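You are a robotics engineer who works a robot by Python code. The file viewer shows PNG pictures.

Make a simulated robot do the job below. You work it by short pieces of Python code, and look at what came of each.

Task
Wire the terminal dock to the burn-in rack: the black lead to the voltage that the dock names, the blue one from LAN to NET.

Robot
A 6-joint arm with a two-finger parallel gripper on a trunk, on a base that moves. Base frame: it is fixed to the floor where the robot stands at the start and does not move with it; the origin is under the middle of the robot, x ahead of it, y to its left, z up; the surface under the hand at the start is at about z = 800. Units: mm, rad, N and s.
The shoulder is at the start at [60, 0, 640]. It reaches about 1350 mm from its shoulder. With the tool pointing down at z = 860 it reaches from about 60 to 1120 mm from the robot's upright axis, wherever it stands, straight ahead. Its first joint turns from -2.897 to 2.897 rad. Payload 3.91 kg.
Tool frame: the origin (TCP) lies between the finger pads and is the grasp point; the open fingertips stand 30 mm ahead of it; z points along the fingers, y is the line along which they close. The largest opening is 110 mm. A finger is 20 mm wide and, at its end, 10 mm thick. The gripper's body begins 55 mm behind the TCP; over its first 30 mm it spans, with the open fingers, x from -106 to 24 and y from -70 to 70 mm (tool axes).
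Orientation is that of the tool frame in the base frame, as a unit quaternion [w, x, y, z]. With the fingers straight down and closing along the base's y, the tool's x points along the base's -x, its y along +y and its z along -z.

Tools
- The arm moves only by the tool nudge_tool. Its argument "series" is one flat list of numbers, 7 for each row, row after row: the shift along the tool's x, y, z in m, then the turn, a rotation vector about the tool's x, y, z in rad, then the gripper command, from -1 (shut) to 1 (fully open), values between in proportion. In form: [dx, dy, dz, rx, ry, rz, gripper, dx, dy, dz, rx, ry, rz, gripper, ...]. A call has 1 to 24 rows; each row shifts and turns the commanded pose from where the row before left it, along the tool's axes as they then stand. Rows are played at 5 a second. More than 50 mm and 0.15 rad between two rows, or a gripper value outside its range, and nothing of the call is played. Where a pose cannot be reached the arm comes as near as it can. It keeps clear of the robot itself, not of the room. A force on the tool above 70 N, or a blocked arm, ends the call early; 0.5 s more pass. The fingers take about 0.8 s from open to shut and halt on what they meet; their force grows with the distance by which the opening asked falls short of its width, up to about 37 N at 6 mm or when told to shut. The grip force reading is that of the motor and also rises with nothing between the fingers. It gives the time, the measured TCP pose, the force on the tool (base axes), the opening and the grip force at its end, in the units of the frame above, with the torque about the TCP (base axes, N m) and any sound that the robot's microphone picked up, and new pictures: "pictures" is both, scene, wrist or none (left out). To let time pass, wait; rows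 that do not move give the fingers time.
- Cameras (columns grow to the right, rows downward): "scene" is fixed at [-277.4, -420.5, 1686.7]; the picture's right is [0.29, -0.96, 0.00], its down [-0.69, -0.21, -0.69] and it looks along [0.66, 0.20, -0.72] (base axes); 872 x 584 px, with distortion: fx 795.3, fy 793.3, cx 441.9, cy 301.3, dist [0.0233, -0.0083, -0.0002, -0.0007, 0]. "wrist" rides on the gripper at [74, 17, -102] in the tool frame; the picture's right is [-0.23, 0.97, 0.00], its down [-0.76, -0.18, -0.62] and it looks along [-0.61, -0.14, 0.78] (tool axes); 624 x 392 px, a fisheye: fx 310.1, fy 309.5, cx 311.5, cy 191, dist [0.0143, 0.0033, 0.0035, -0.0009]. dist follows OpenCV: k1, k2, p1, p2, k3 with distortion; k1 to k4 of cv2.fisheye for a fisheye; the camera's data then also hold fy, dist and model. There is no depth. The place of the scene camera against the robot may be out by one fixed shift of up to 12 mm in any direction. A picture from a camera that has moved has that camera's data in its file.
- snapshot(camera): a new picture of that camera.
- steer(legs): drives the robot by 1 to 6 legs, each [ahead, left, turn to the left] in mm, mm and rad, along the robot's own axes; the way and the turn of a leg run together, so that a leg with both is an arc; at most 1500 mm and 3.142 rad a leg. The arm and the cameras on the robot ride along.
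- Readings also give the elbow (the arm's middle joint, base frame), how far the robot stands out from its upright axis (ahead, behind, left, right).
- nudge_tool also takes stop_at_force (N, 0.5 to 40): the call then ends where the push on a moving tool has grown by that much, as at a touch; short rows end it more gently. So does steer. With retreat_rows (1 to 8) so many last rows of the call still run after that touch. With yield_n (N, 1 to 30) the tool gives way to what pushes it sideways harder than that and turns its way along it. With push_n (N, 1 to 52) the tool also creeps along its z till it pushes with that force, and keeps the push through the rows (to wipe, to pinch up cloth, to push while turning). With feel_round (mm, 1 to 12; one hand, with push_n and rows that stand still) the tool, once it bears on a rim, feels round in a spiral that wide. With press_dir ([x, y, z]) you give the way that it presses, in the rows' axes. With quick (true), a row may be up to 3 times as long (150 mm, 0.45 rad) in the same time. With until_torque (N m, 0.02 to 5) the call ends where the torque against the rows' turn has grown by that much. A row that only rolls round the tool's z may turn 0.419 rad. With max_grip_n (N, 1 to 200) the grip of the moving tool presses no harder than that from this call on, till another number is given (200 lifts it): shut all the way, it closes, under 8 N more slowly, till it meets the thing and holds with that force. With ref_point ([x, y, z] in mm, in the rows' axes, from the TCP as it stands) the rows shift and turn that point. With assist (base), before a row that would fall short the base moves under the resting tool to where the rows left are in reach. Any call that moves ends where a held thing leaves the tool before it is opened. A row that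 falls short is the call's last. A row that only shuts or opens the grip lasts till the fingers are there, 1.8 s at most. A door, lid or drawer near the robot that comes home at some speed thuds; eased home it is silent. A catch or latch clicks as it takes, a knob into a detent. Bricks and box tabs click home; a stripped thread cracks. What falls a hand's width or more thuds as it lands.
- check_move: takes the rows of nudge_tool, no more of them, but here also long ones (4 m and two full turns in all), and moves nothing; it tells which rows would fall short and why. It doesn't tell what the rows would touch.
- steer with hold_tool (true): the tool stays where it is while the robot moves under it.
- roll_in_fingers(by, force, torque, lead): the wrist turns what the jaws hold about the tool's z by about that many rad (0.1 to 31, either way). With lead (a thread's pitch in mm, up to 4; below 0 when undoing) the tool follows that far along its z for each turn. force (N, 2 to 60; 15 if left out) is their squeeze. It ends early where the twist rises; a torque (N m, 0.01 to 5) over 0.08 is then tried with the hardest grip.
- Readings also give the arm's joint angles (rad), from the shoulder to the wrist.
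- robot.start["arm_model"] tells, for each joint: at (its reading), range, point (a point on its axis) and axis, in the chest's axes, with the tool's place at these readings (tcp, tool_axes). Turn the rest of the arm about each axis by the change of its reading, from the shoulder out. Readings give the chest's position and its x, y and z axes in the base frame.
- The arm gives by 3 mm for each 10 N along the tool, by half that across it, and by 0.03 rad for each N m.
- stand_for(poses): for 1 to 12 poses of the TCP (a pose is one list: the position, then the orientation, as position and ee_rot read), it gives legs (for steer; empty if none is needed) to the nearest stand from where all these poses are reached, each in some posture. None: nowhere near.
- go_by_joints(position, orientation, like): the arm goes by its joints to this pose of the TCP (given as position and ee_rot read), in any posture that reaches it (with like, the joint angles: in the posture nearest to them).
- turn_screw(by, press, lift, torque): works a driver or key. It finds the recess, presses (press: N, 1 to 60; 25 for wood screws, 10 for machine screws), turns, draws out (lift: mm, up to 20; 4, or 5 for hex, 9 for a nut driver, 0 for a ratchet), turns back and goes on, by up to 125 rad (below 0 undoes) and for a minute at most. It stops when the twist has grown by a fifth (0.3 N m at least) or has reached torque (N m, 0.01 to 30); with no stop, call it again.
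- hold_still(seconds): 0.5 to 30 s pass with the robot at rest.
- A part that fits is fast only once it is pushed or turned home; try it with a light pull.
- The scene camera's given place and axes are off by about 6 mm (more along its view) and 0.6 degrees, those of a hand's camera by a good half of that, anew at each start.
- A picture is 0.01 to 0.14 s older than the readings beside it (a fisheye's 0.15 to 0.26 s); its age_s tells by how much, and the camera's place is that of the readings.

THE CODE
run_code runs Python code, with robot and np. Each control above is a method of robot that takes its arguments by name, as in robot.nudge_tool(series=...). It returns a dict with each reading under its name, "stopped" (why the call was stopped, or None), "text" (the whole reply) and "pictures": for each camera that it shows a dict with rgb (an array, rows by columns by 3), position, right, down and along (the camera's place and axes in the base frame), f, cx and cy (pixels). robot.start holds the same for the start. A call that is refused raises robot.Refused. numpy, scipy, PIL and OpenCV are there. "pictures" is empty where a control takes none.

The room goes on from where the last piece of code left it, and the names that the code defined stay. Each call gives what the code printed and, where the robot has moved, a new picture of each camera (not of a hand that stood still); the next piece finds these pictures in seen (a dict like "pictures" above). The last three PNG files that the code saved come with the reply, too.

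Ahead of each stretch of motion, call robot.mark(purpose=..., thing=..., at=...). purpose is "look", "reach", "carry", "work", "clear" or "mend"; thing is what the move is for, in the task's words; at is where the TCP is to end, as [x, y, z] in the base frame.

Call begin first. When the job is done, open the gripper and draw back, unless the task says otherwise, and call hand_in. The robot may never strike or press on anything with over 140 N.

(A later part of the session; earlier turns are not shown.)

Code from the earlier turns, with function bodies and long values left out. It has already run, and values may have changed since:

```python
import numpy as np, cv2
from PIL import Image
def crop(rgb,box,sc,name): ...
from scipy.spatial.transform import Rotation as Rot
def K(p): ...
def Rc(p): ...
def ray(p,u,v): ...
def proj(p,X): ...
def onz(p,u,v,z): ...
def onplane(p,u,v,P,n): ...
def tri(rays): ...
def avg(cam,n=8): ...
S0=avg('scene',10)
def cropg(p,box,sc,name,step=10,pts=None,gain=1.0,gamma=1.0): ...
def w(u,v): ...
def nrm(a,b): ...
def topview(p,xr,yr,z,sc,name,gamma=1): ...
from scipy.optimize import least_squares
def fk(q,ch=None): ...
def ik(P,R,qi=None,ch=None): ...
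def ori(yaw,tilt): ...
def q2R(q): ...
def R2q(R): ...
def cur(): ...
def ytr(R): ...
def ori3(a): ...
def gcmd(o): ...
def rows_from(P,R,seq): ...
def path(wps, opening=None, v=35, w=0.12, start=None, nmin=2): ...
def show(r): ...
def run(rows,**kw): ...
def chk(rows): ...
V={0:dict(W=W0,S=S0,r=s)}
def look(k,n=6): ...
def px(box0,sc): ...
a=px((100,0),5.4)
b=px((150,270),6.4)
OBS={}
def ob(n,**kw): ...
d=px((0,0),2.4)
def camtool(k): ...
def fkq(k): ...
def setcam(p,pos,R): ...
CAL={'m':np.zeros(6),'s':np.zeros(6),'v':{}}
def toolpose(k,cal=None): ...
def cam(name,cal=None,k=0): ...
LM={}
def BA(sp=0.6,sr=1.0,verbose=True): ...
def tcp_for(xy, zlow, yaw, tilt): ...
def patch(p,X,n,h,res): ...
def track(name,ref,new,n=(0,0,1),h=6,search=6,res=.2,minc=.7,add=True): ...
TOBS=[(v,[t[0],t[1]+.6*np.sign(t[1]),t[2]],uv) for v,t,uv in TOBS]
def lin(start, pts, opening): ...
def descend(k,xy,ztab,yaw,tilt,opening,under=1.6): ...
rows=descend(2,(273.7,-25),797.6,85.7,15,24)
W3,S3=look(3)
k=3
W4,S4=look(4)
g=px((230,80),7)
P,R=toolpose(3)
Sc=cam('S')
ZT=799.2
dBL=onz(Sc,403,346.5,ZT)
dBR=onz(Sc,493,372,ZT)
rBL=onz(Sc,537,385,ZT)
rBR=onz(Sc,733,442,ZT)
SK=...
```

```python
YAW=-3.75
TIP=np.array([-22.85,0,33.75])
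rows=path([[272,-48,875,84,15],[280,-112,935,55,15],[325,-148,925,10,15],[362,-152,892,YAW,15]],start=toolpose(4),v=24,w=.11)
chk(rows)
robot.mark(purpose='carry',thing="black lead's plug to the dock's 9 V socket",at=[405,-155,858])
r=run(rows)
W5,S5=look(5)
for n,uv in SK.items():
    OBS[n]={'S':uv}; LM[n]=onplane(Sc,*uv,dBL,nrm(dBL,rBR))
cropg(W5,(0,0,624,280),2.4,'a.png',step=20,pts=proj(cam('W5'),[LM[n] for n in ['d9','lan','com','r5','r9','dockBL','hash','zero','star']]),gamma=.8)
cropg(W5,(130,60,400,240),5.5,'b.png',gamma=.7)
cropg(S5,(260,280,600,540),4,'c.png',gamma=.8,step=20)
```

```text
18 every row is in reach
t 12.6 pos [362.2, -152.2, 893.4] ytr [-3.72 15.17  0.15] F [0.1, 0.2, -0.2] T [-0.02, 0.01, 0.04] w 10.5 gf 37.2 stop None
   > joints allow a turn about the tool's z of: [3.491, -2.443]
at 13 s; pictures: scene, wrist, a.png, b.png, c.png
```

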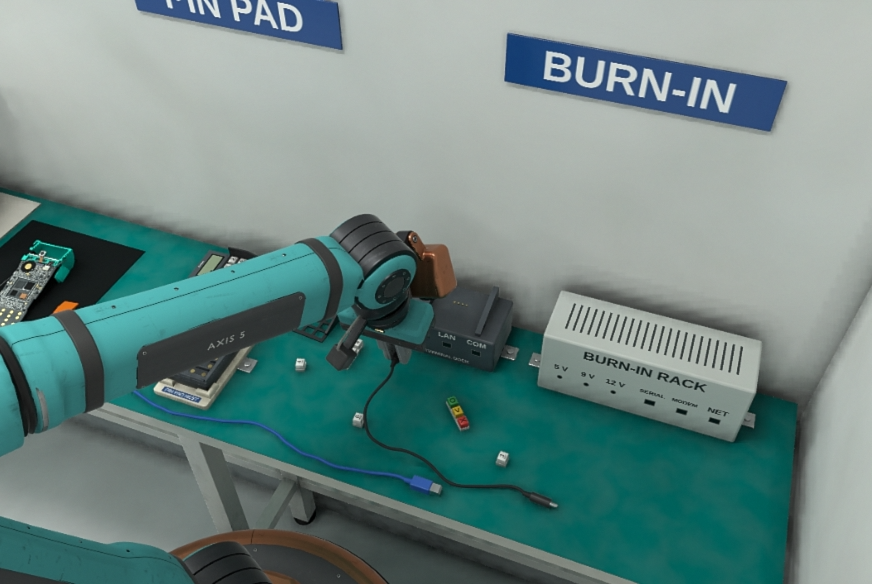

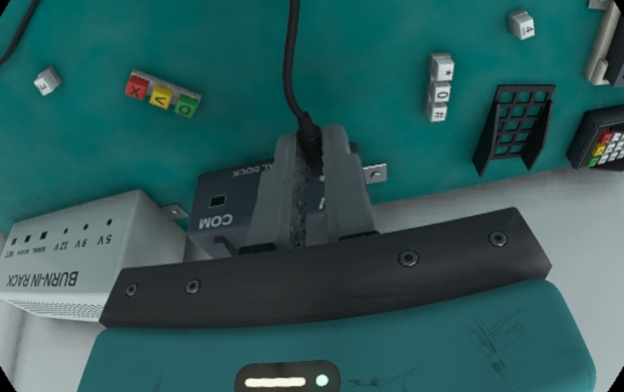

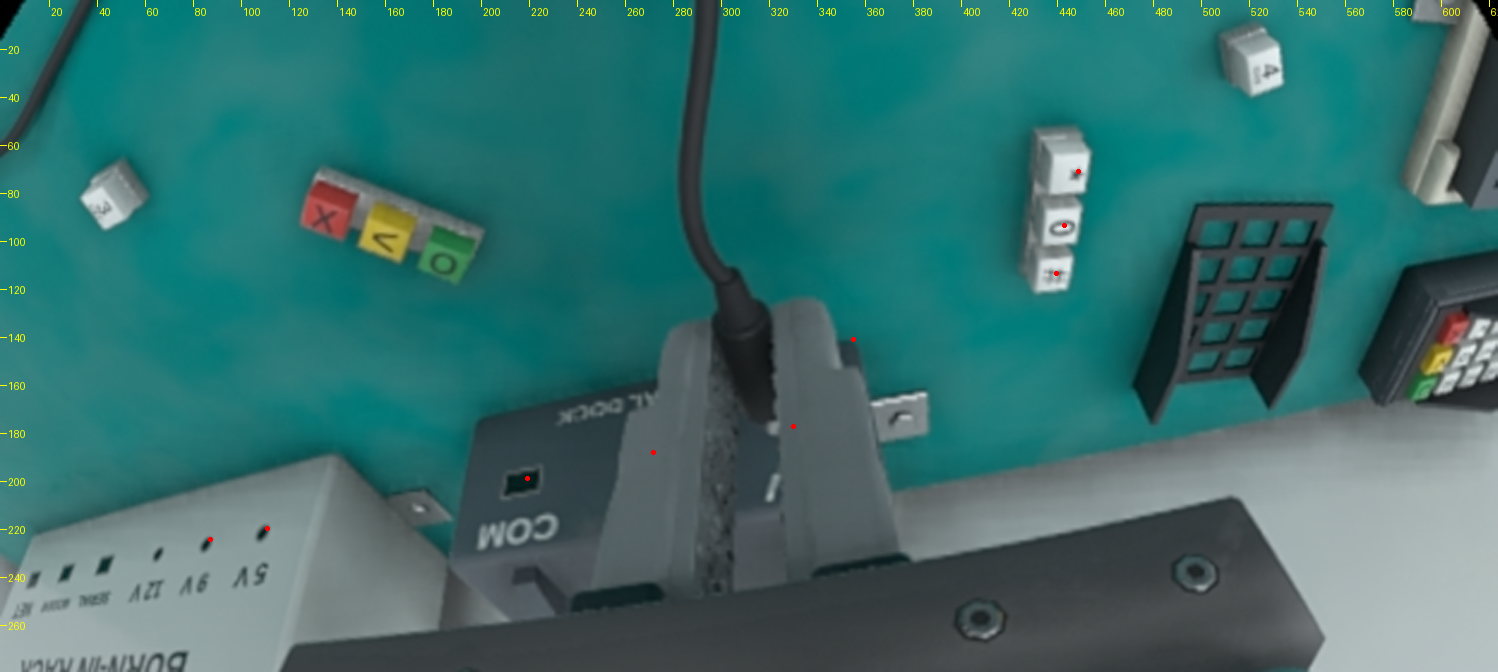

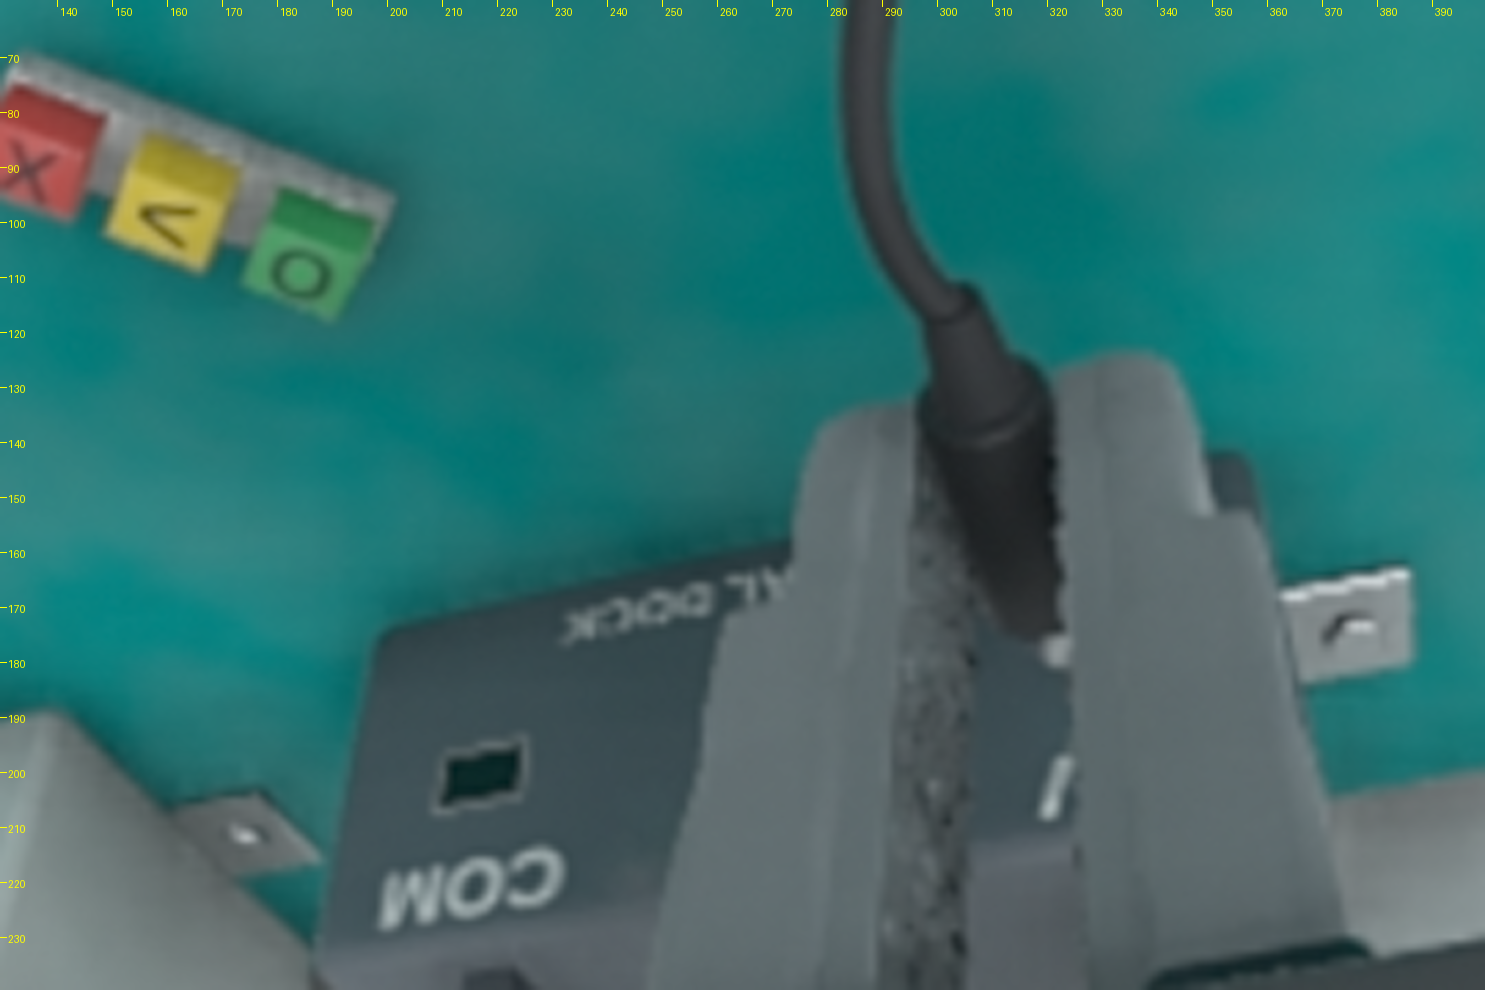

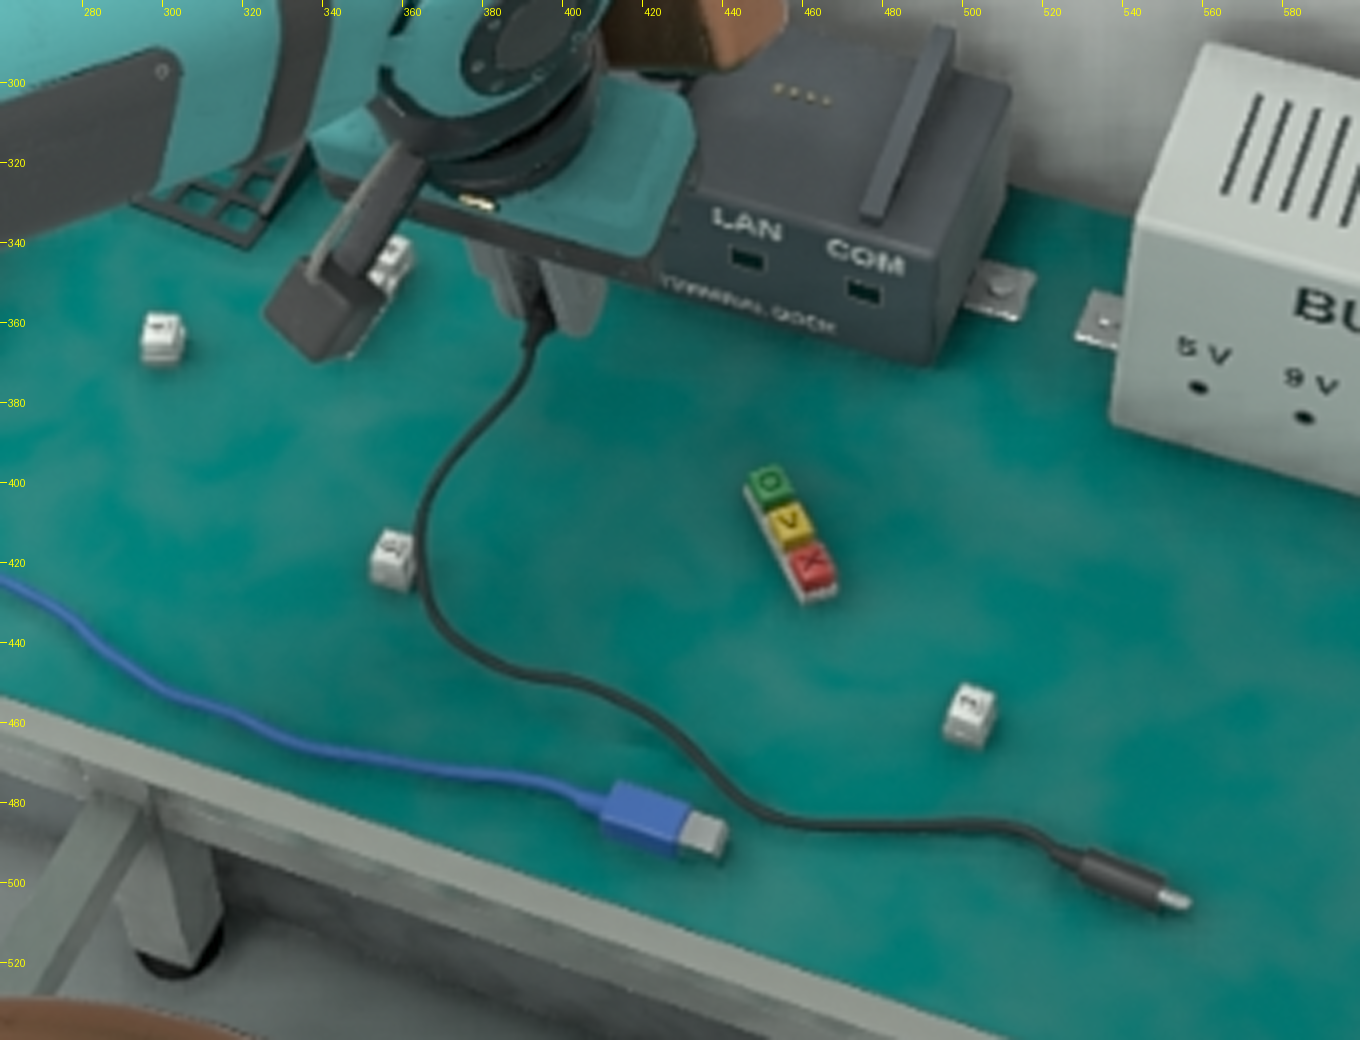

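```python
from scipy import ndimage as ndi
def darkc(p,u,v,r=7,show_=False):
    x0,y0=int(round(u))-r,int(round(v))-r
    gimg=p['rgbf'][y0:y0+2*r+1,x0:x0+2*r+1].mean(2); G=cv2.resize(gimg,None,fx=8,fy=8,interpolation=cv2.INTER_CUBIC)
    ci,cj=int((v-y0+.5)*8),int((u-x0+.5)*8)
    bg=np.median(np.r_[G[0],G[-1],G[:,0],G[:,-1]]); lo=G[ci-8:ci+8,cj-8:cj+8].min()
    lab,_=ndi.label(G<(bg+lo)/2); m=lab==lab[ci,cj]; ii,jj=np.nonzero(m)
    return (x0+(jj.mean()+.5)/8-.5,y0+(ii.mean()+.5)/8-.5),m.sum()/64
for n in ['d9','lan','com','r5','r9','r12','ser','mod','net']:
    c_,ar=darkc(S0,*SK[n],r=4 if n[0] in 'dr' else 8); print(n,np.array(c_),SK[n],ar); OBS[n]['S']=c_
for n,(X,Y),rr in [('com',(520,483),13),('r5',(263,533),6),('r9',(206,544),5),('r12',(158,554),5),('ser',(105,565),7),('mod',(66,573),6),('net',(33,579),5)]:
    c_,ar=darkc(W5,*d(X,Y),r=rr); print(n,np.array(c_),d(X,Y),ar); OBS[n]['W5']=c_
for n in ['hash','zero','star','k4','hole12','hole32','hole52','gridFR','gridFL']: track(n,'W1','W5',h=5 if n[:4]!='hole' else 8,minc=.6)
h_=px((260,280),4); g=px((130,60),5.5)
ob('green',S=h_(768,482),W5=g(301,273)); ob('red',S=h_(812,560),W5=g(30,173)); OBS['yellow']=dict(S=h_(790,521),W5=g(167,219)); OBS['k3']=dict(S=h_(972,699),W5=d(101,208),W0=OBS['k3']['W0'])
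OBS.pop('dockBL')
BA(sp=.9)
for n in ['com','r5','r9','r12','ser','mod','net','green','red','k3','k4','zero','Arear']: print(n,LM[n])
NF=np.array([np.cos(np.radians(YAW)),np.sin(np.radians(YAW)),0]); LF=np.array([-NF[1],NF[0],0])
for n in ['com','r5','r9','r12','ser','mod','net']: print(n,LM[n]@NF,LM[n]@LF)
for n in ['d9','lan']: LM[n]=onplane(cam('S'),*OBS[n]['S'],LM['com'],NF); print(n,LM[n],LM[n]@LF)
print(toolpose(5)[0],ytr(toolpose(5)[1]))
```

```text
d9 [417.53 336.16] (417.5, 336) 4.4375
lan [446.35 344.48] (446.3, 344.3) 22.75
com [475.52 352.73] (475.5, 352.3) 22.890625
r5 [559.15 376.48] (559, 376.3) 9.609375
r9 [585.63 383.96] (585.5, 383.8) 10.171875
r12 [612.69 391.69] (612.5, 391.5) 10.421875
ser [649.17 402.07] (649, 402) 41.265625
mod [681.15 411.16] (681, 411) 42.453125
net [713.95 420.43] (714, 420.3) 43.546875
com [217.13 200.52] (216.16666666666669, 200.75) 92.8125
r5 [108.9  221.72] (109.08333333333334, 221.58333333333334) 16.765625
r9 [ 85.42 226.44] (85.33333333333334, 226.16666666666669) 12.984375
r12 [ 65.4  230.48] (65.33333333333334, 230.33333333333334) 10.96875
ser [ 43.16 235.02] (43.25, 234.91666666666669) 30.203125
mod [ 27.18 238.27] (27.0, 238.25) 22.65625
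net [ 13.67 240.91] (13.25, 240.75) 19.296875
hash W1 W5 ncc 0.95 d 0.8 -0.4 [438.96 114.33]
zero W1 W5 ncc 0.98 d 0.8 -0.6 [442.07  94.62]
star W1 W5 ncc 0.99 d 0.8 -0.8 [447.77  72.4 ]
k4 W1 W5 ncc 0.95 d 0.8 -0.8 [526.71  28.75]
hole12 W1 W5 ncc 0.91 d 1.4 0.0 [523.57  95.83]
hole32 W1 W5 ncc 0.91 d 1.4 0.2 [511.76 124.46]
hole52 W1 W5 ncc 0.97 d 1.0 0.4 [501.14 149.57]
gridFR W1 W5 ncc 0.98 d 1.0 -0.6 [498.27  84.36]
gridFL W1 W5 ncc 0.99 d 0.6 0.0 [554.94  84.33]
S rms 0.2 [('k3', [-0.5, 0.9])]
W0 rms 0.19 []
W1 rms 0.15 []
W2 rms 0.18 []
W3 rms 0.11 []
W4 rms 0.13 []
W5 rms 0.11 []
  tool W0 [10, np.float64(-55.6), 30] [-0.58 -0.51]
  tool W0 [-10, np.float64(-55.6), 30] [0.99 0.4 ]
  tool W0 [10, np.float64(55.6), 30] [-0.63  0.15]
  tool W0 [-10, np.float64(55.6), 30] [-0.73  0.68]
  tool W1 [10, np.float64(-15.4), 30] [ 0.16 -0.76]
  tool W1 [10, np.float64(15.4), 30] [ 0.14 -0.57]
  tool W2 [10, np.float64(-12.4), 30] [ 0.45 -0.39]
  tool W2 [10, np.float64(12.4), 30] [-0.26 -0.41]
  tool W2 [-10, np.float64(-12.4), 30] [0.59 1.83]
  toolS 0 [10, -55, 30] [-0.96  0.3 ]
  toolS 0 [10, 55, 30] [-0.14 -0.02]
  toolS 0 [-10, 55, 30] [ 0.53 -1.08]
{'m': array([ 2.24, -0.34, -1.49,  0.8 ,  2.04,  2.24]), 's': array([-3.27,  9.27,  2.69,  1.28, -7.05, -3.99]), 'v': {0: array([-0.11, -0.67,  0.29, -0.8 ,  0.15,  0.68]), 1: array([ 0.82, -0.44, -0.57,  0.2 , -0.03, -0.09]), 2: array([ 0.32,  0.14,  1.63,  0.15,  0.05, -0.23]), 3: array([-0.28,  0.12, -0.4 , -0.28,  0.11, -0.03]), 4: array([-0.15,  0.32, -0.2 , -0.23,  0.03,  0.23]), 5: array([-0.49,  0.39, -0.41,  0.64, -0.23, -0.26])}}
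com [ 429.35 -245.52  833.95]
r5 [ 421.61 -366.49  833.7 ]
r9 [ 419.18 -403.43  833.73]
r12 [ 416.85 -440.52  833.6 ]
ser [ 413.72 -489.52  833.53]
mod [ 411.01 -531.52  833.48]
net [ 408.62 -573.77  833.04]
green [ 355.54 -232.42  812.91]
red [ 328.67 -255.64  812.3 ]
k3 [ 289.1  -319.82  812.72]
k4 [358.09  -5.78 812.64]
zero [399.21 -67.14 813.31]
Arear [273.02 -37.13 804.58]
com 444.4908589463234 -216.9157044145751
r5 444.67291865231533 -338.13481407949166
r9 444.6673783565834 -375.1502221314376
r12 444.77130465759285 -412.3177992096368
ser 444.8490231637845 -461.4144815800855
mod 444.89267773072004 -503.4995435323095
net 445.2742292605836 -545.8125566608662
d9 [ 435.11 -157.68  833.75] -128.88841291183613
lan [ 432.22 -201.76  833.49] -173.06051400517137
[ 362.83 -151.41  892.47] [-3.66 15.    0.2 ]
at 13 s; pictures: none, as the robot has not moved
```

```python
def plugtool(k,rear,L):
    P,R=toolpose(k); t=R.T@(rear-P); t[1]=0
    tl=np.radians(ytr(R)[1]); dv=np.array([-np.cos(tl),0,np.sin(tl)]); return t,dv,t+L*dv
REAR,DV,TIP=plugtool(3,LM['Arear'],35.5); print(REAR,DV,TIP)
def circ(c,dv,r,n=16):
    e1=np.array([0,1.,0]); e2=np.cross(dv,e1); return np.array([c+r*(np.cos(t)*e1+np.sin(t)*e2) for t in np.linspace(0,2*np.pi,n,endpoint=False)])
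def tproj(k,T): P,R=toolpose(k); return proj(cam('W%d'%k),P+np.atleast_2d(T)@R.T)
model=lambda rear,dv: np.r_[circ(rear,dv,5.5),circ(rear+26*dv,dv,5.5),circ(rear+35.5*dv,dv,2.75),circ(rear-10*dv,dv,2.3,8)]
cropg(W3,(280,100,350,195),11,'a.png',gamma=.7,pts=tproj(3,model(REAR,DV)))
Rt=ori(YAW,15.1); T=LM['d9']-6*NF-Rt@TIP; print(T)
P,R=toolpose(5)
rows=path([list(T-10*NF+[0,0,2])+[YAW,15.1],list(T)+[YAW,15.1]],start=(P,R),v=12)
chk(rows); r=run(rows)
W6,S6=look(6)
cropg(W6,(0,0,624,280),2.4,'b.png',step=20,pts=proj(cam('W6'),[LM[n] for n in ['d9','lan','com','r5','r9','hash','zero','star','green','red']]),gamma=.8)
```

```text
[11.52  0.   24.34] [-0.97  0.    0.26] [-22.76   0.    33.59]
[ 398.47 -155.28  860.26]
6 every row is in reach
t 14.3 pos [397.0, -157.2, 860.7] ytr [-3.66 15.18 -0.32] F [-0.6, 0.7, 0.3] T [0.03, 0.0, 0.0] w 10.5 gf 37.0 stop None
   > joints allow a turn about the tool's z of: [3.491, -2.443]
at 14 s; pictures: scene, wrist, a.png, b.png
```

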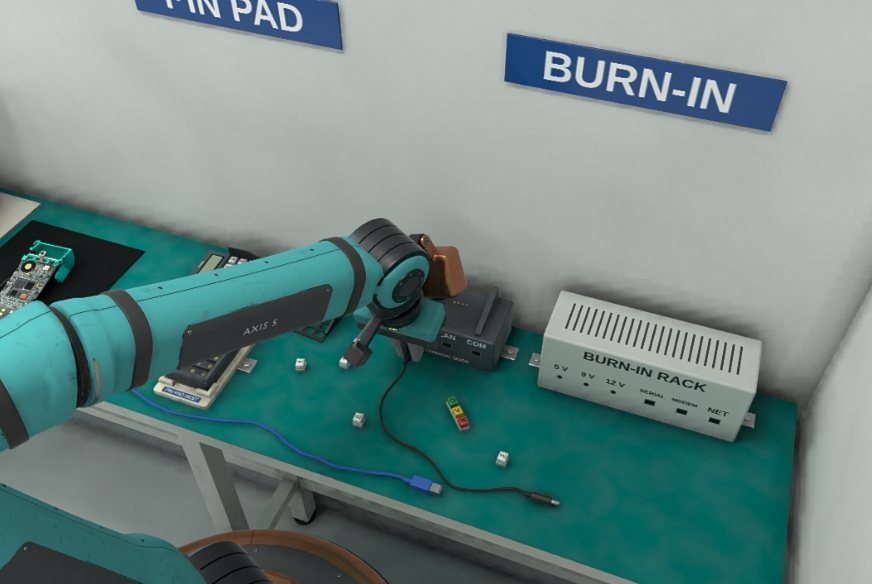

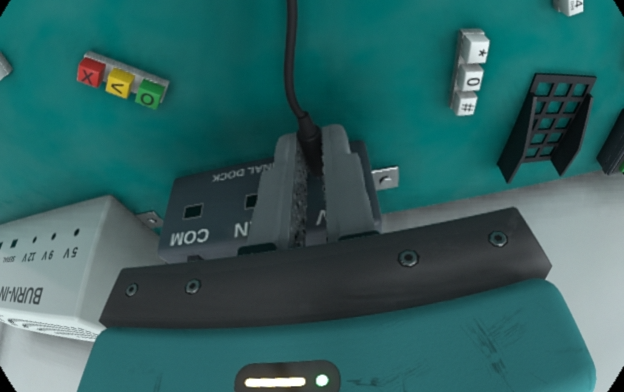

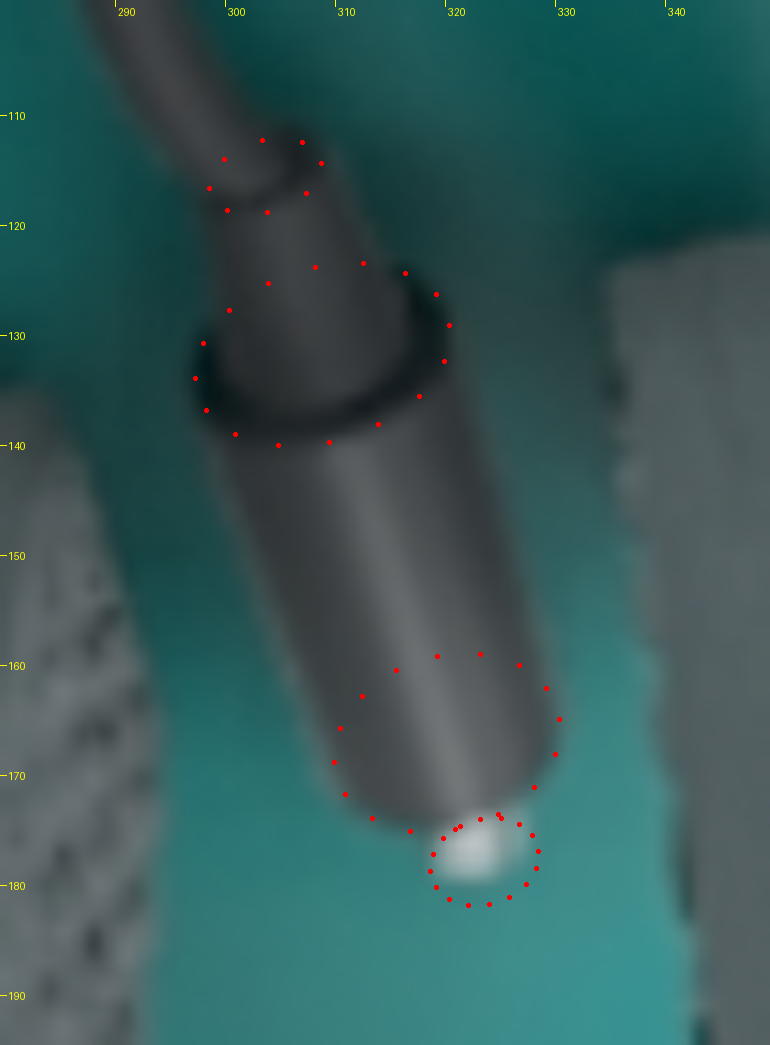

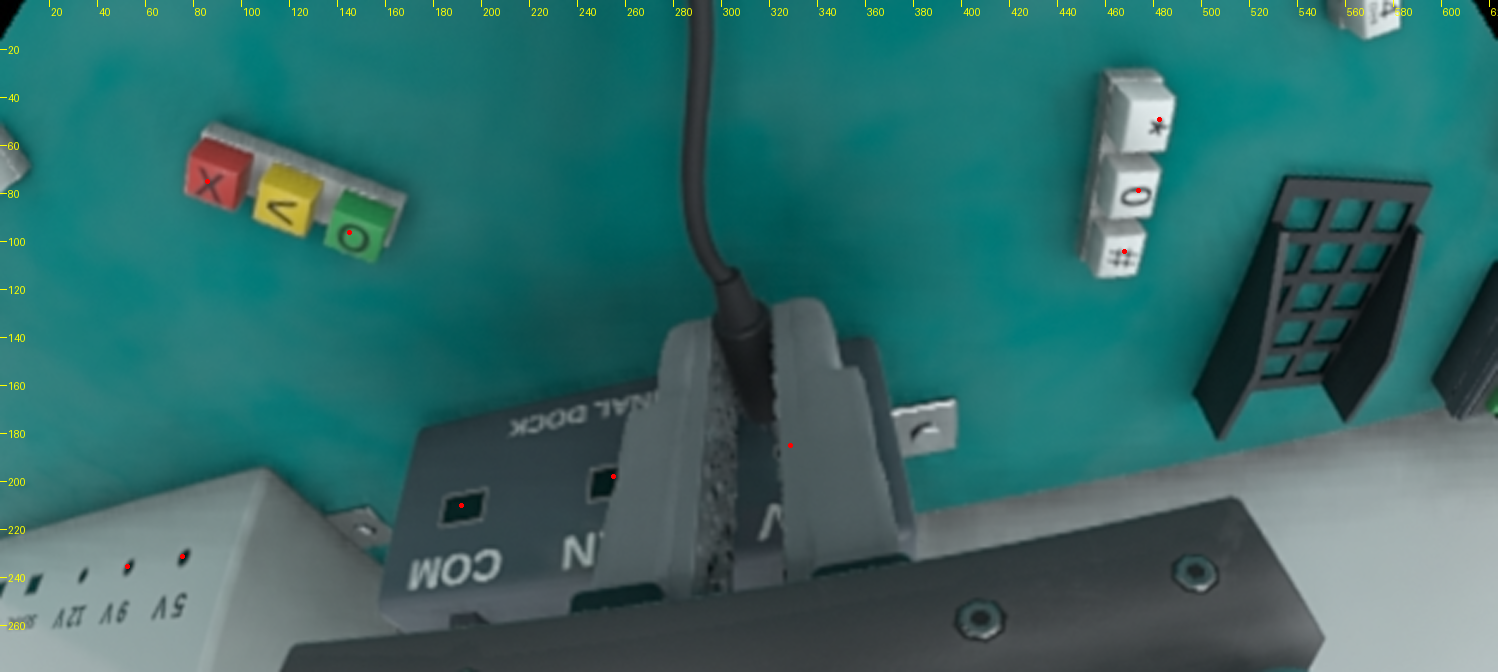

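```python
for n in ['hash','zero','star','hole12','hole32','hole52','gridFR','gridFL','green','red','yellow']: track(n,'W5','W6',h=5 if n[:4]!='hole' else 8,minc=.6)
for n in ['com','r5','r9','r12','ser']: track(n,'W5','W6',n=NF,h=8,minc=.6)
BA(sp=.9,verbose=False); print(CAL['m'],CAL['v'][6])
for n in ['d9','lan']: LM[n]=onplane(cam('S'),*OBS[n]['S'],LM['com'],NF); print(n,LM[n],LM[n]@LF)
print(LM['com'],LM['com']@LF)
REAR,DV,TIP=plugtool(3,LM['Arear'],35); print(REAR,DV,TIP)
def err(k,sock,tip=None,dv=None):
    P,R=toolpose(k); e_=sock-(P+R@(TIP if tip is None else tip)); ax=R@(DV if dv is None else dv)
    print('to go: in %.2f left %.2f up %.2f | axis left %.2f deg up %.2f deg'%(e_@NF,e_@LF,e_[2],np.degrees(ax@LF),np.degrees(ax[2])),P,ytr(R)); return e_
err(6,LM['d9'])
def ring(c,r): return np.array([c+r*(np.cos(t)*LF+np.sin(t)*np.array([0,0,1.])) for t in np.linspace(0,2*np.pi,12,endpoint=False)])
cropg(W6,(285,105,350,205),11,'a.png',gamma=.55,pts=np.r_[proj(cam('W6'),ring(LM['d9'],3.3))])
def face(views,c,h,name,res=.1,gamma=.6):
    ims=[255*np.clip(patch(cam(v) if isinstance(v,str) else v,c,NF,h,res)[0]/255,0,1)**gamma for v in views]
    out=[]
    for im in ims:
        im=np.ascontiguousarray(im[:,::-1]).astype(np.uint8); H,W=im.shape[:2]
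        for x in range(W//2%int(5/res),W,int(5/res)):
            for y in range(H//2%int(5/res),H,int(5/res)): cv2.circle(im,(x,y),1,(255,255,0),-1)
        cv2.circle(im,(W//2,H//2),3,(255,0,0),-1); out.append(im)
    Image.fromarray(np.vstack(out)).save(name)
face(['S','W5','W6'],LM['lan'],(65,16),'b.png')
```

```text
hash W5 W6 ncc 0.96 d 0.6 -1.6 [467.16 106.79]
zero W5 W6 ncc 0.98 d 0.6 -1.6 [472.71  81.44]
star W5 W6 ncc 0.99 d 0.6 -1.6 [481.41  52.52]
hole12 W5 W6 ncc 0.97 d 0.8 -1.8 [561.49  88.1 ]
hole32 W5 W6 ncc 0.98 d 1.0 -1.6 [545.04 122.07]
hole52 W5 W6 ncc 0.88 d 0.8 -1.2 [530.68 151.1 ]
gridFR W5 W6 ncc 0.98 d 0.8 -1.6 [535.24  72.44]
gridFL W5 W6 ncc 0.99 d 0.4 -1.8 [596.14  75.7 ]
green W5 W6 ncc 0.97 d 0.0 -1.2 [146.6   98.25]
red W5 W6 ncc 0.98 d 0.0 -1.2 [87.31 76.86]
yellow W5 W6 ncc 0.97 d 0.0 -1.2 [117.01  86.52]
com W5 W6 ncc 0.97 d 0.6 -0.8 [192.5  211.22]
r5 W5 W6 ncc 1.00 d 1.2 -0.6 [ 76.14 231.94]
r9 W5 W6 ncc 1.00 d 1.4 -0.4 [ 53.27 235.93]
r12 W5 W6 ncc 1.00 d 1.4 -0.2 [ 34.27 239.22]
ser W5 W6 ncc 1.00 d 1.4 -0.2 [ 13.64 243.02]
[ 2.49 -0.53 -1.73 -0.14  1.48  1.22] [-1.16  0.36  0.09 -0.14 -0.03  0.86]
d9 [ 435.3  -157.74  833.76] -128.93260589292683
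lan [ 432.41 -201.84  833.48] -173.12197721951532
[ 429.54 -245.6   833.99] -216.981932523298
[11.56  0.   24.34] [-0.97  0.    0.26] [-22.23   0.    33.46]
to go: in 8.76 left 1.29 up 0.30 | axis left 0.09 deg up -0.10 deg [ 396.4  -156.4   860.02] [-3.59 15.01 -0.28]
at 14 s; pictures: a.png, b.png
```

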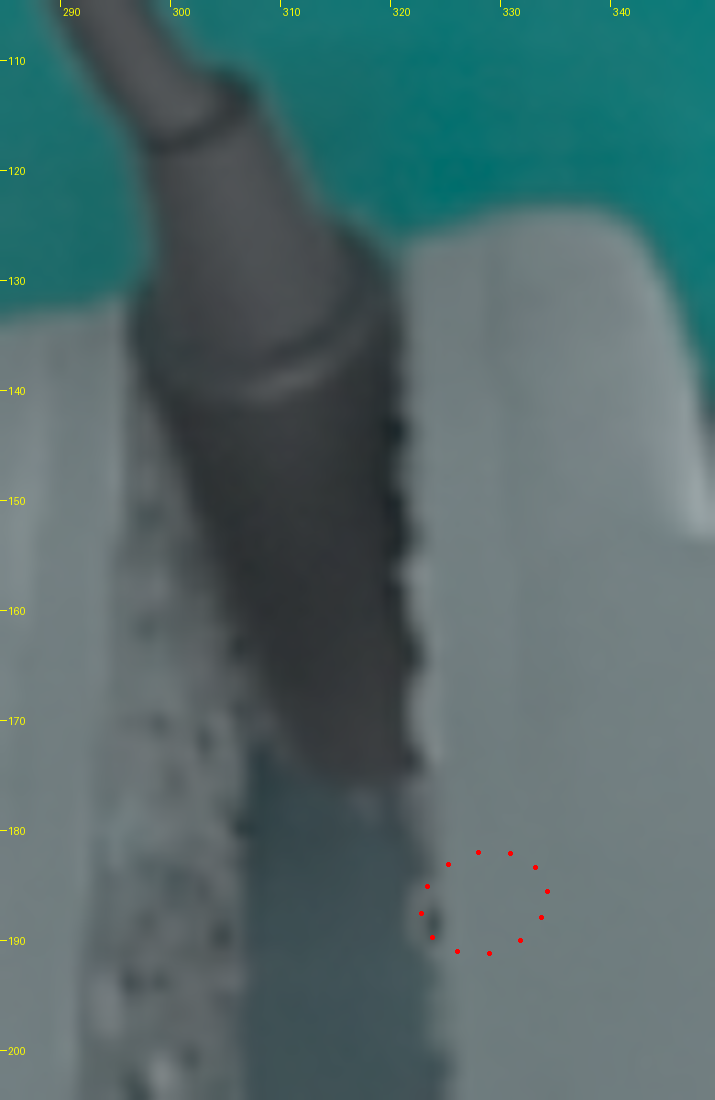

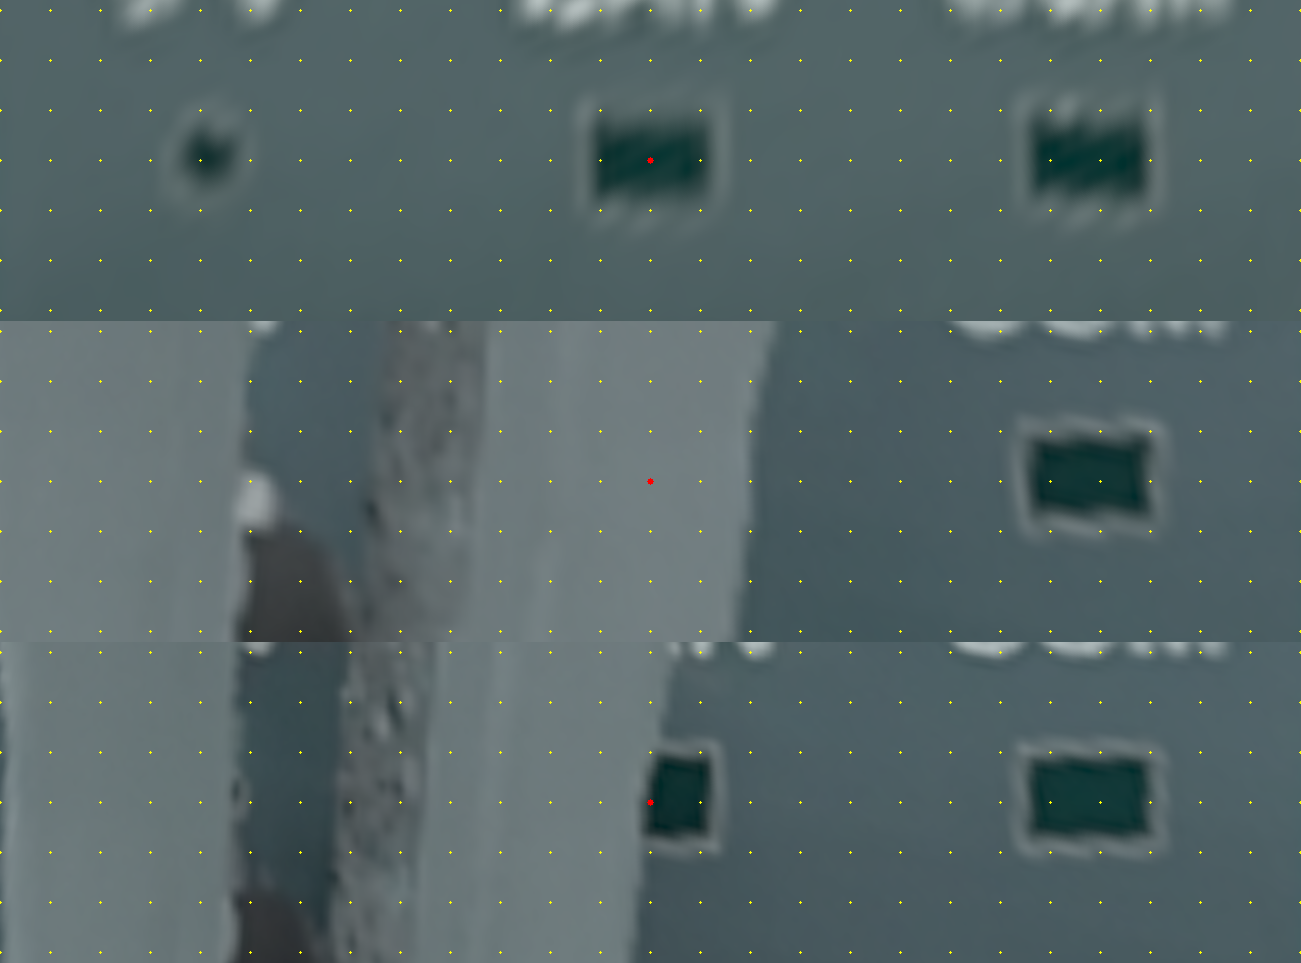

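```python
def rel(k_or_R,steps,opening):
    R=toolpose(k_or_R)[1] if isinstance(k_or_R,int) else k_or_R
    return [list(R.T@(a_*NF+b_*LF+np.array([0,0,c_]))/1000)+[0,0,0,gcmd(opening)] for a_,b_,c_ in steps]
robot.mark(purpose='work',thing="push the black plug into the dock's 9 V socket",at=[414,-156,860])
rows=rel(6,[(2,1.0,0),(2.5,.3,0),(2,0,0)]+[(1,0,0)]*14,0)
r=run(rows,stop_at_force=14)
W7,S7=look(7)
for n in ['hash','zero','star','hole12','hole32','gridFR','green','red','yellow']: track(n,'W6','W7',h=5 if n[:4]!='hole' else 8,minc=.6)
for n in ['com','r5','r9','r12']: track(n,'W6','W7',n=NF,h=8,minc=.6)
BA(sp=.9,verbose=False)
LM['d9']=LM['com']+88*LF
err(7,LM['d9'])
cropg(W7,(260,105,380,215),9,'a.png',gamma=.55)
```

```text
t 18.0 pos [416.3, -156.5, 861.8] ytr [-3.57 14.72 -0.12] F [-12.2, 1.1, -0.4] T [-0.03, 0.33, -0.01] w 10.6 gf 36.7 stop None
   > joints allow a turn about the tool's z of: [3.316, -2.443]
   > heard: snap
hash W6 W7 ncc 0.98 d -0.2 -2.4 [468.59  81.13]
zero W6 W7 ncc 0.98 d -0.2 -2.0 [473.66  52.18]
star W6 W7 ncc 1.00 d -0.4 -1.8 [482.1   19.95]
hole12 W6 W7 ncc 0.99 d -1.2 -2.4 [566.95  66.2 ]
hole32 W6 W7 ncc 0.98 d -1.0 -2.8 [550.41 103.67]
gridFR W6 W7 ncc 0.99 d -0.6 -2.2 [538.94  47.68]
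green W6 W7 ncc 0.98 d 2.8 -1.2 [126.41  72.35]
red W6 W7 ncc 0.99 d 3.2 -0.6 [66.57 50.89]
yellow W6 W7 ncc 0.99 d 3.0 -0.6 [96.07 60.07]
com W6 W7 ncc 0.99 d -0.6 -2.6 [175.33 195.92]
r5 W6 W7 ncc 1.00 d -0.6 -2.4 [ 59.29 221.19]
r9 W6 W7 ncc 1.00 d -0.8 -2.4 [ 37.22 226.22]
r12 W6 W7 ncc 1.00 d -0.8 -2.4 [ 19.19 230.37]
to go: in -9.84 left -0.12 up 1.08 | axis left 0.09 deg up -0.59 deg [ 414.98 -156.46  860.49] [-3.62 14.52 -0.15]
at 18 s; pictures: scene, wrist, a.png
```

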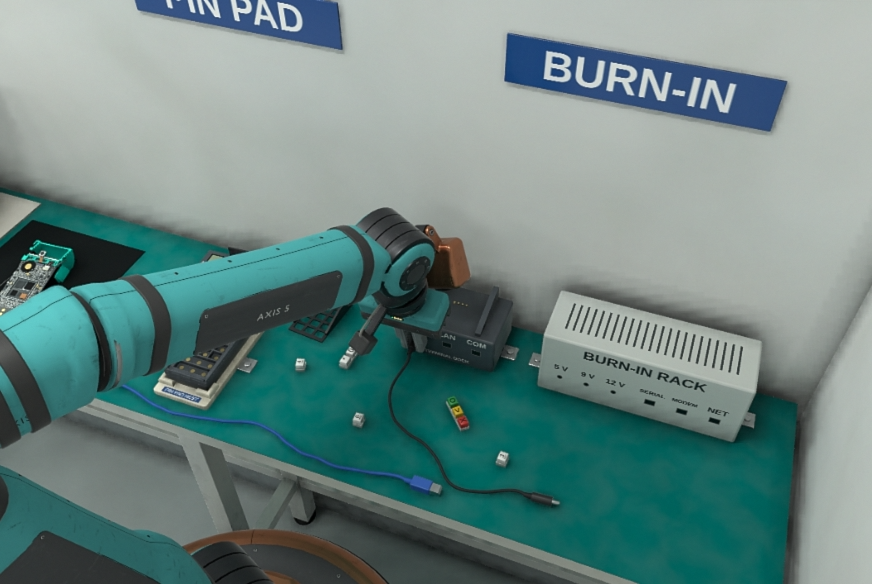

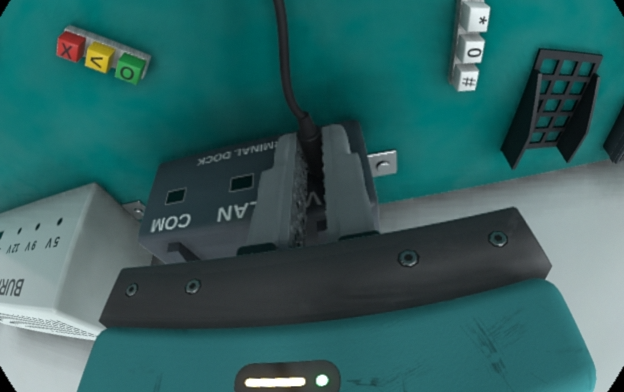

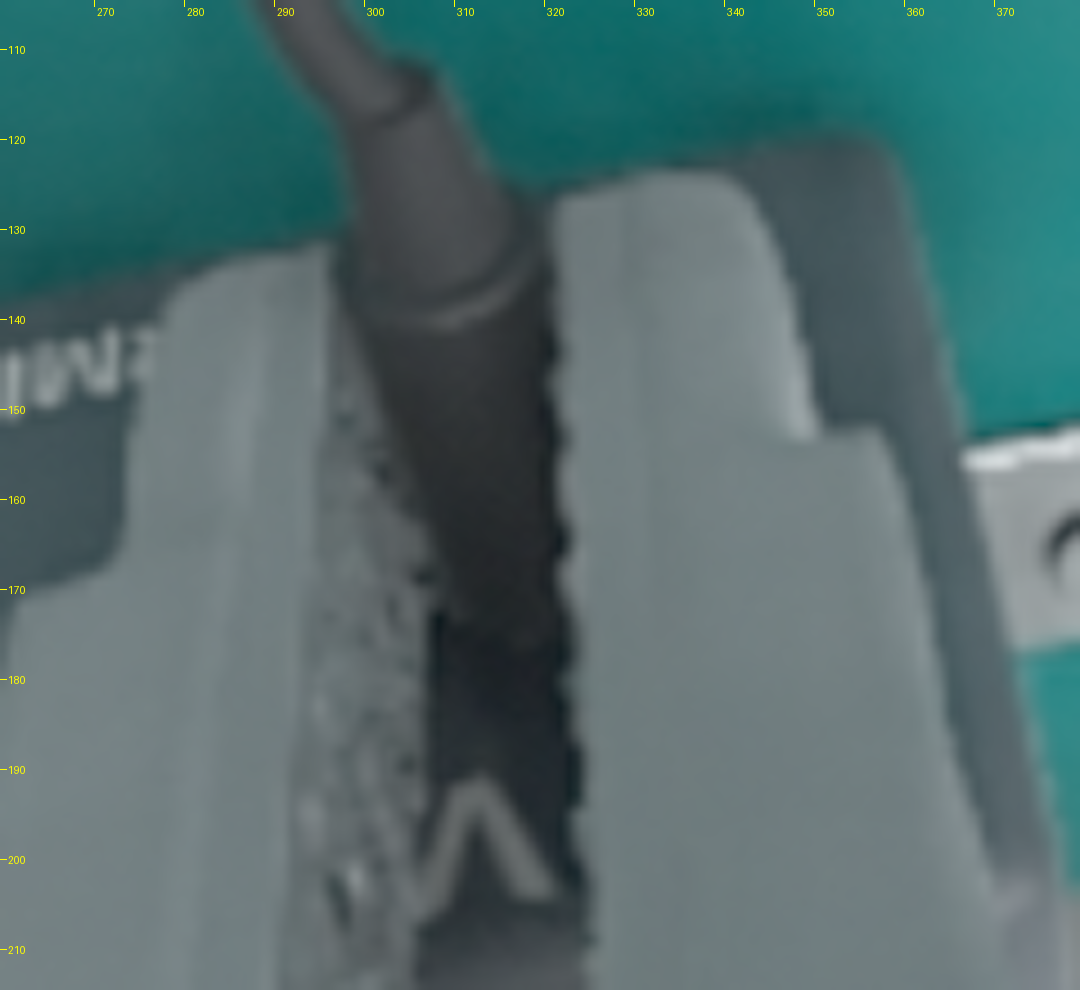

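```python
robot.mark(purpose='work',thing="light pull on the black plug in the dock",at=[414,-156,860])
r=run(rel(7,[(-1.4,0,0),(-.9,0,0),(0,0,0),(0,0,0)],0))
def upd(k,prev,tops,faces,verbose=False):
    look(k)
    import io,contextlib
    with contextlib.redirect_stdout(io.StringIO()) as f_:
        for n in tops:
            if 'W%d'%prev in OBS[n]: track(n,'W%d'%prev,'W%d'%k,h=5 if n[:4]!='hole' else 8,minc=.85)
        for n in faces:
            if 'W%d'%prev in OBS[n]: track(n,'W%d'%prev,'W%d'%k,n=NF,h=8,minc=.85)
    if verbose: print(f_.getvalue())
    print([n for n in OBS if 'W%d'%k in OBS[n]])
def resect(k,keep=False):
    v='W%d'%k; ns=[n for n in OBS if v in OBS[n] and n in LM]
    def f(x):
        cal=dict(CAL); cal['v']={k:x}
        return np.r_[(proj(cam(v,cal),[LM[n] for n in ns])-np.array([OBS[n][v] for n in ns])).ravel()/.4,x[:3]/.9,x[3:]/1.]
    r_=least_squares(f,np.zeros(6),loss='soft_l1',f_scale=2); CAL['v'][k]=r_.x; print('resect rms',(r_.fun[:-6]*.4).std().round(2))
    if not keep:
        for n in ns: OBS[n].pop(v)
upd(8,7,['hash','zero','star','hole12','hole32','gridFR','green','red','yellow'],['com','r5','r9','r12']); resect(8)
err(8,LM['d9'])
```

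```text
t 18.9 pos [416.3, -156.4, 861.7] ytr [-3.66 14.84 -0.33] F [-6.8, -1.0, -0.9] T [-0.02, 0.25, -0.08] w 10.6 gf 37.3 stop None
   > mean force: [-6.96, -1.13, -0.32]
   > joints allow a turn about the tool's z of: [3.316, -2.443]
['hash', 'zero', 'star', 'gridFR', 'hole12', 'hole32', 'yellow', 'com', 'r5', 'r9', 'r12', 'green', 'red']
resect rms 0.13
to go: in -10.47 left -0.10 up 1.01 | axis left 0.03 deg up -0.49 deg [ 415.57 -156.46  860.5 ] [-3.67 14.62 -0.21]
at 19 s; pictures: scene, wrist
```

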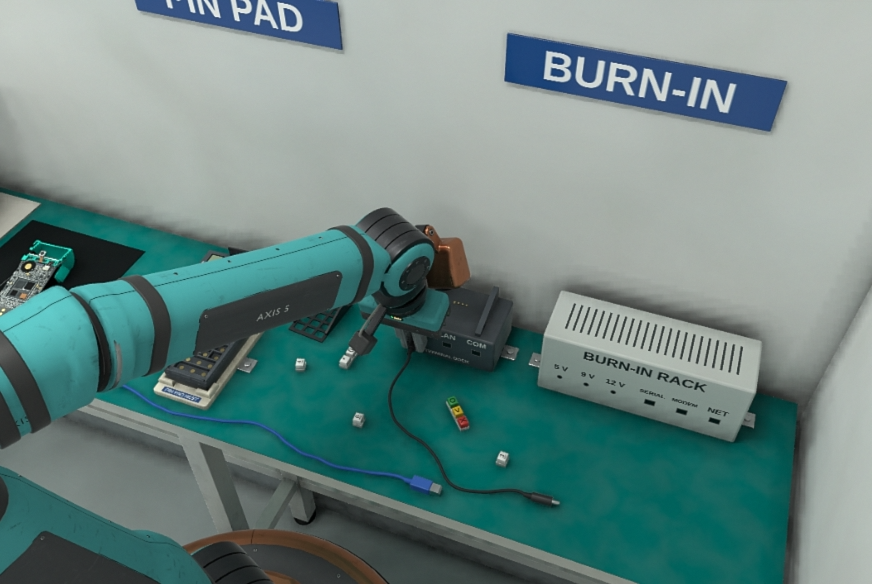

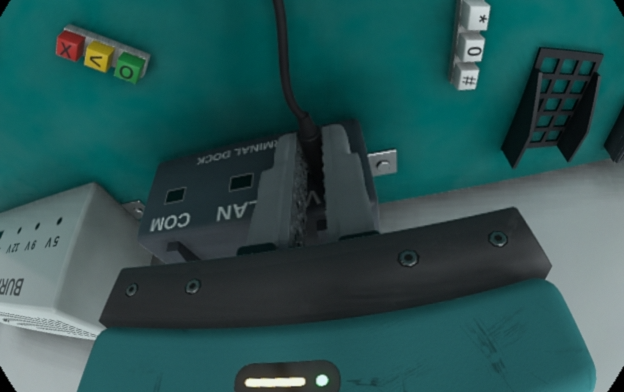

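```python
r=run(rel(8,[(-1,0,0),(-.8,0,0),(-.6,0,0),(-.4,0,0),(0,0,0),(0,0,0)],0),stop_at_force=9.5)
upd(9,7,['hash','zero','star','hole12','hole32','gridFR','green','red','yellow'],['com','r5','r9','r12']); resect(9)
err(9,LM['d9'])
topview(cam('S',k=9),(180,480),(-480,-80),803,3.5,'a.png',gamma=.8);
topview(cam('S'),(215,285),(-415,-325),804.6,12,'b.png',gamma=.7);
```

```text
t 20.3 pos [416.0, -156.4, 861.5] ytr [-3.66 15.43 -0.31] F [4.3, -0.2, -1.0] T [0.05, -0.04, -0.02] w 10.6 gf 36.8 stop None
   > mean force: [4.11, 0.08, -0.72]
   > joints allow a turn about the tool's z of: [3.491, -2.443]
['hash', 'zero', 'star', 'gridFR', 'hole12', 'hole32', 'yellow', 'com', 'r5', 'r9', 'r12', 'green', 'red']
resect rms 0.14
to go: in -10.50 left -0.09 up 0.88 | axis left 0.05 deg up 0.18 deg [ 415.29 -156.44  860.29] [-3.63 15.29 -0.28]
at 20 s; pictures: scene, wrist, a.png, b.png
```

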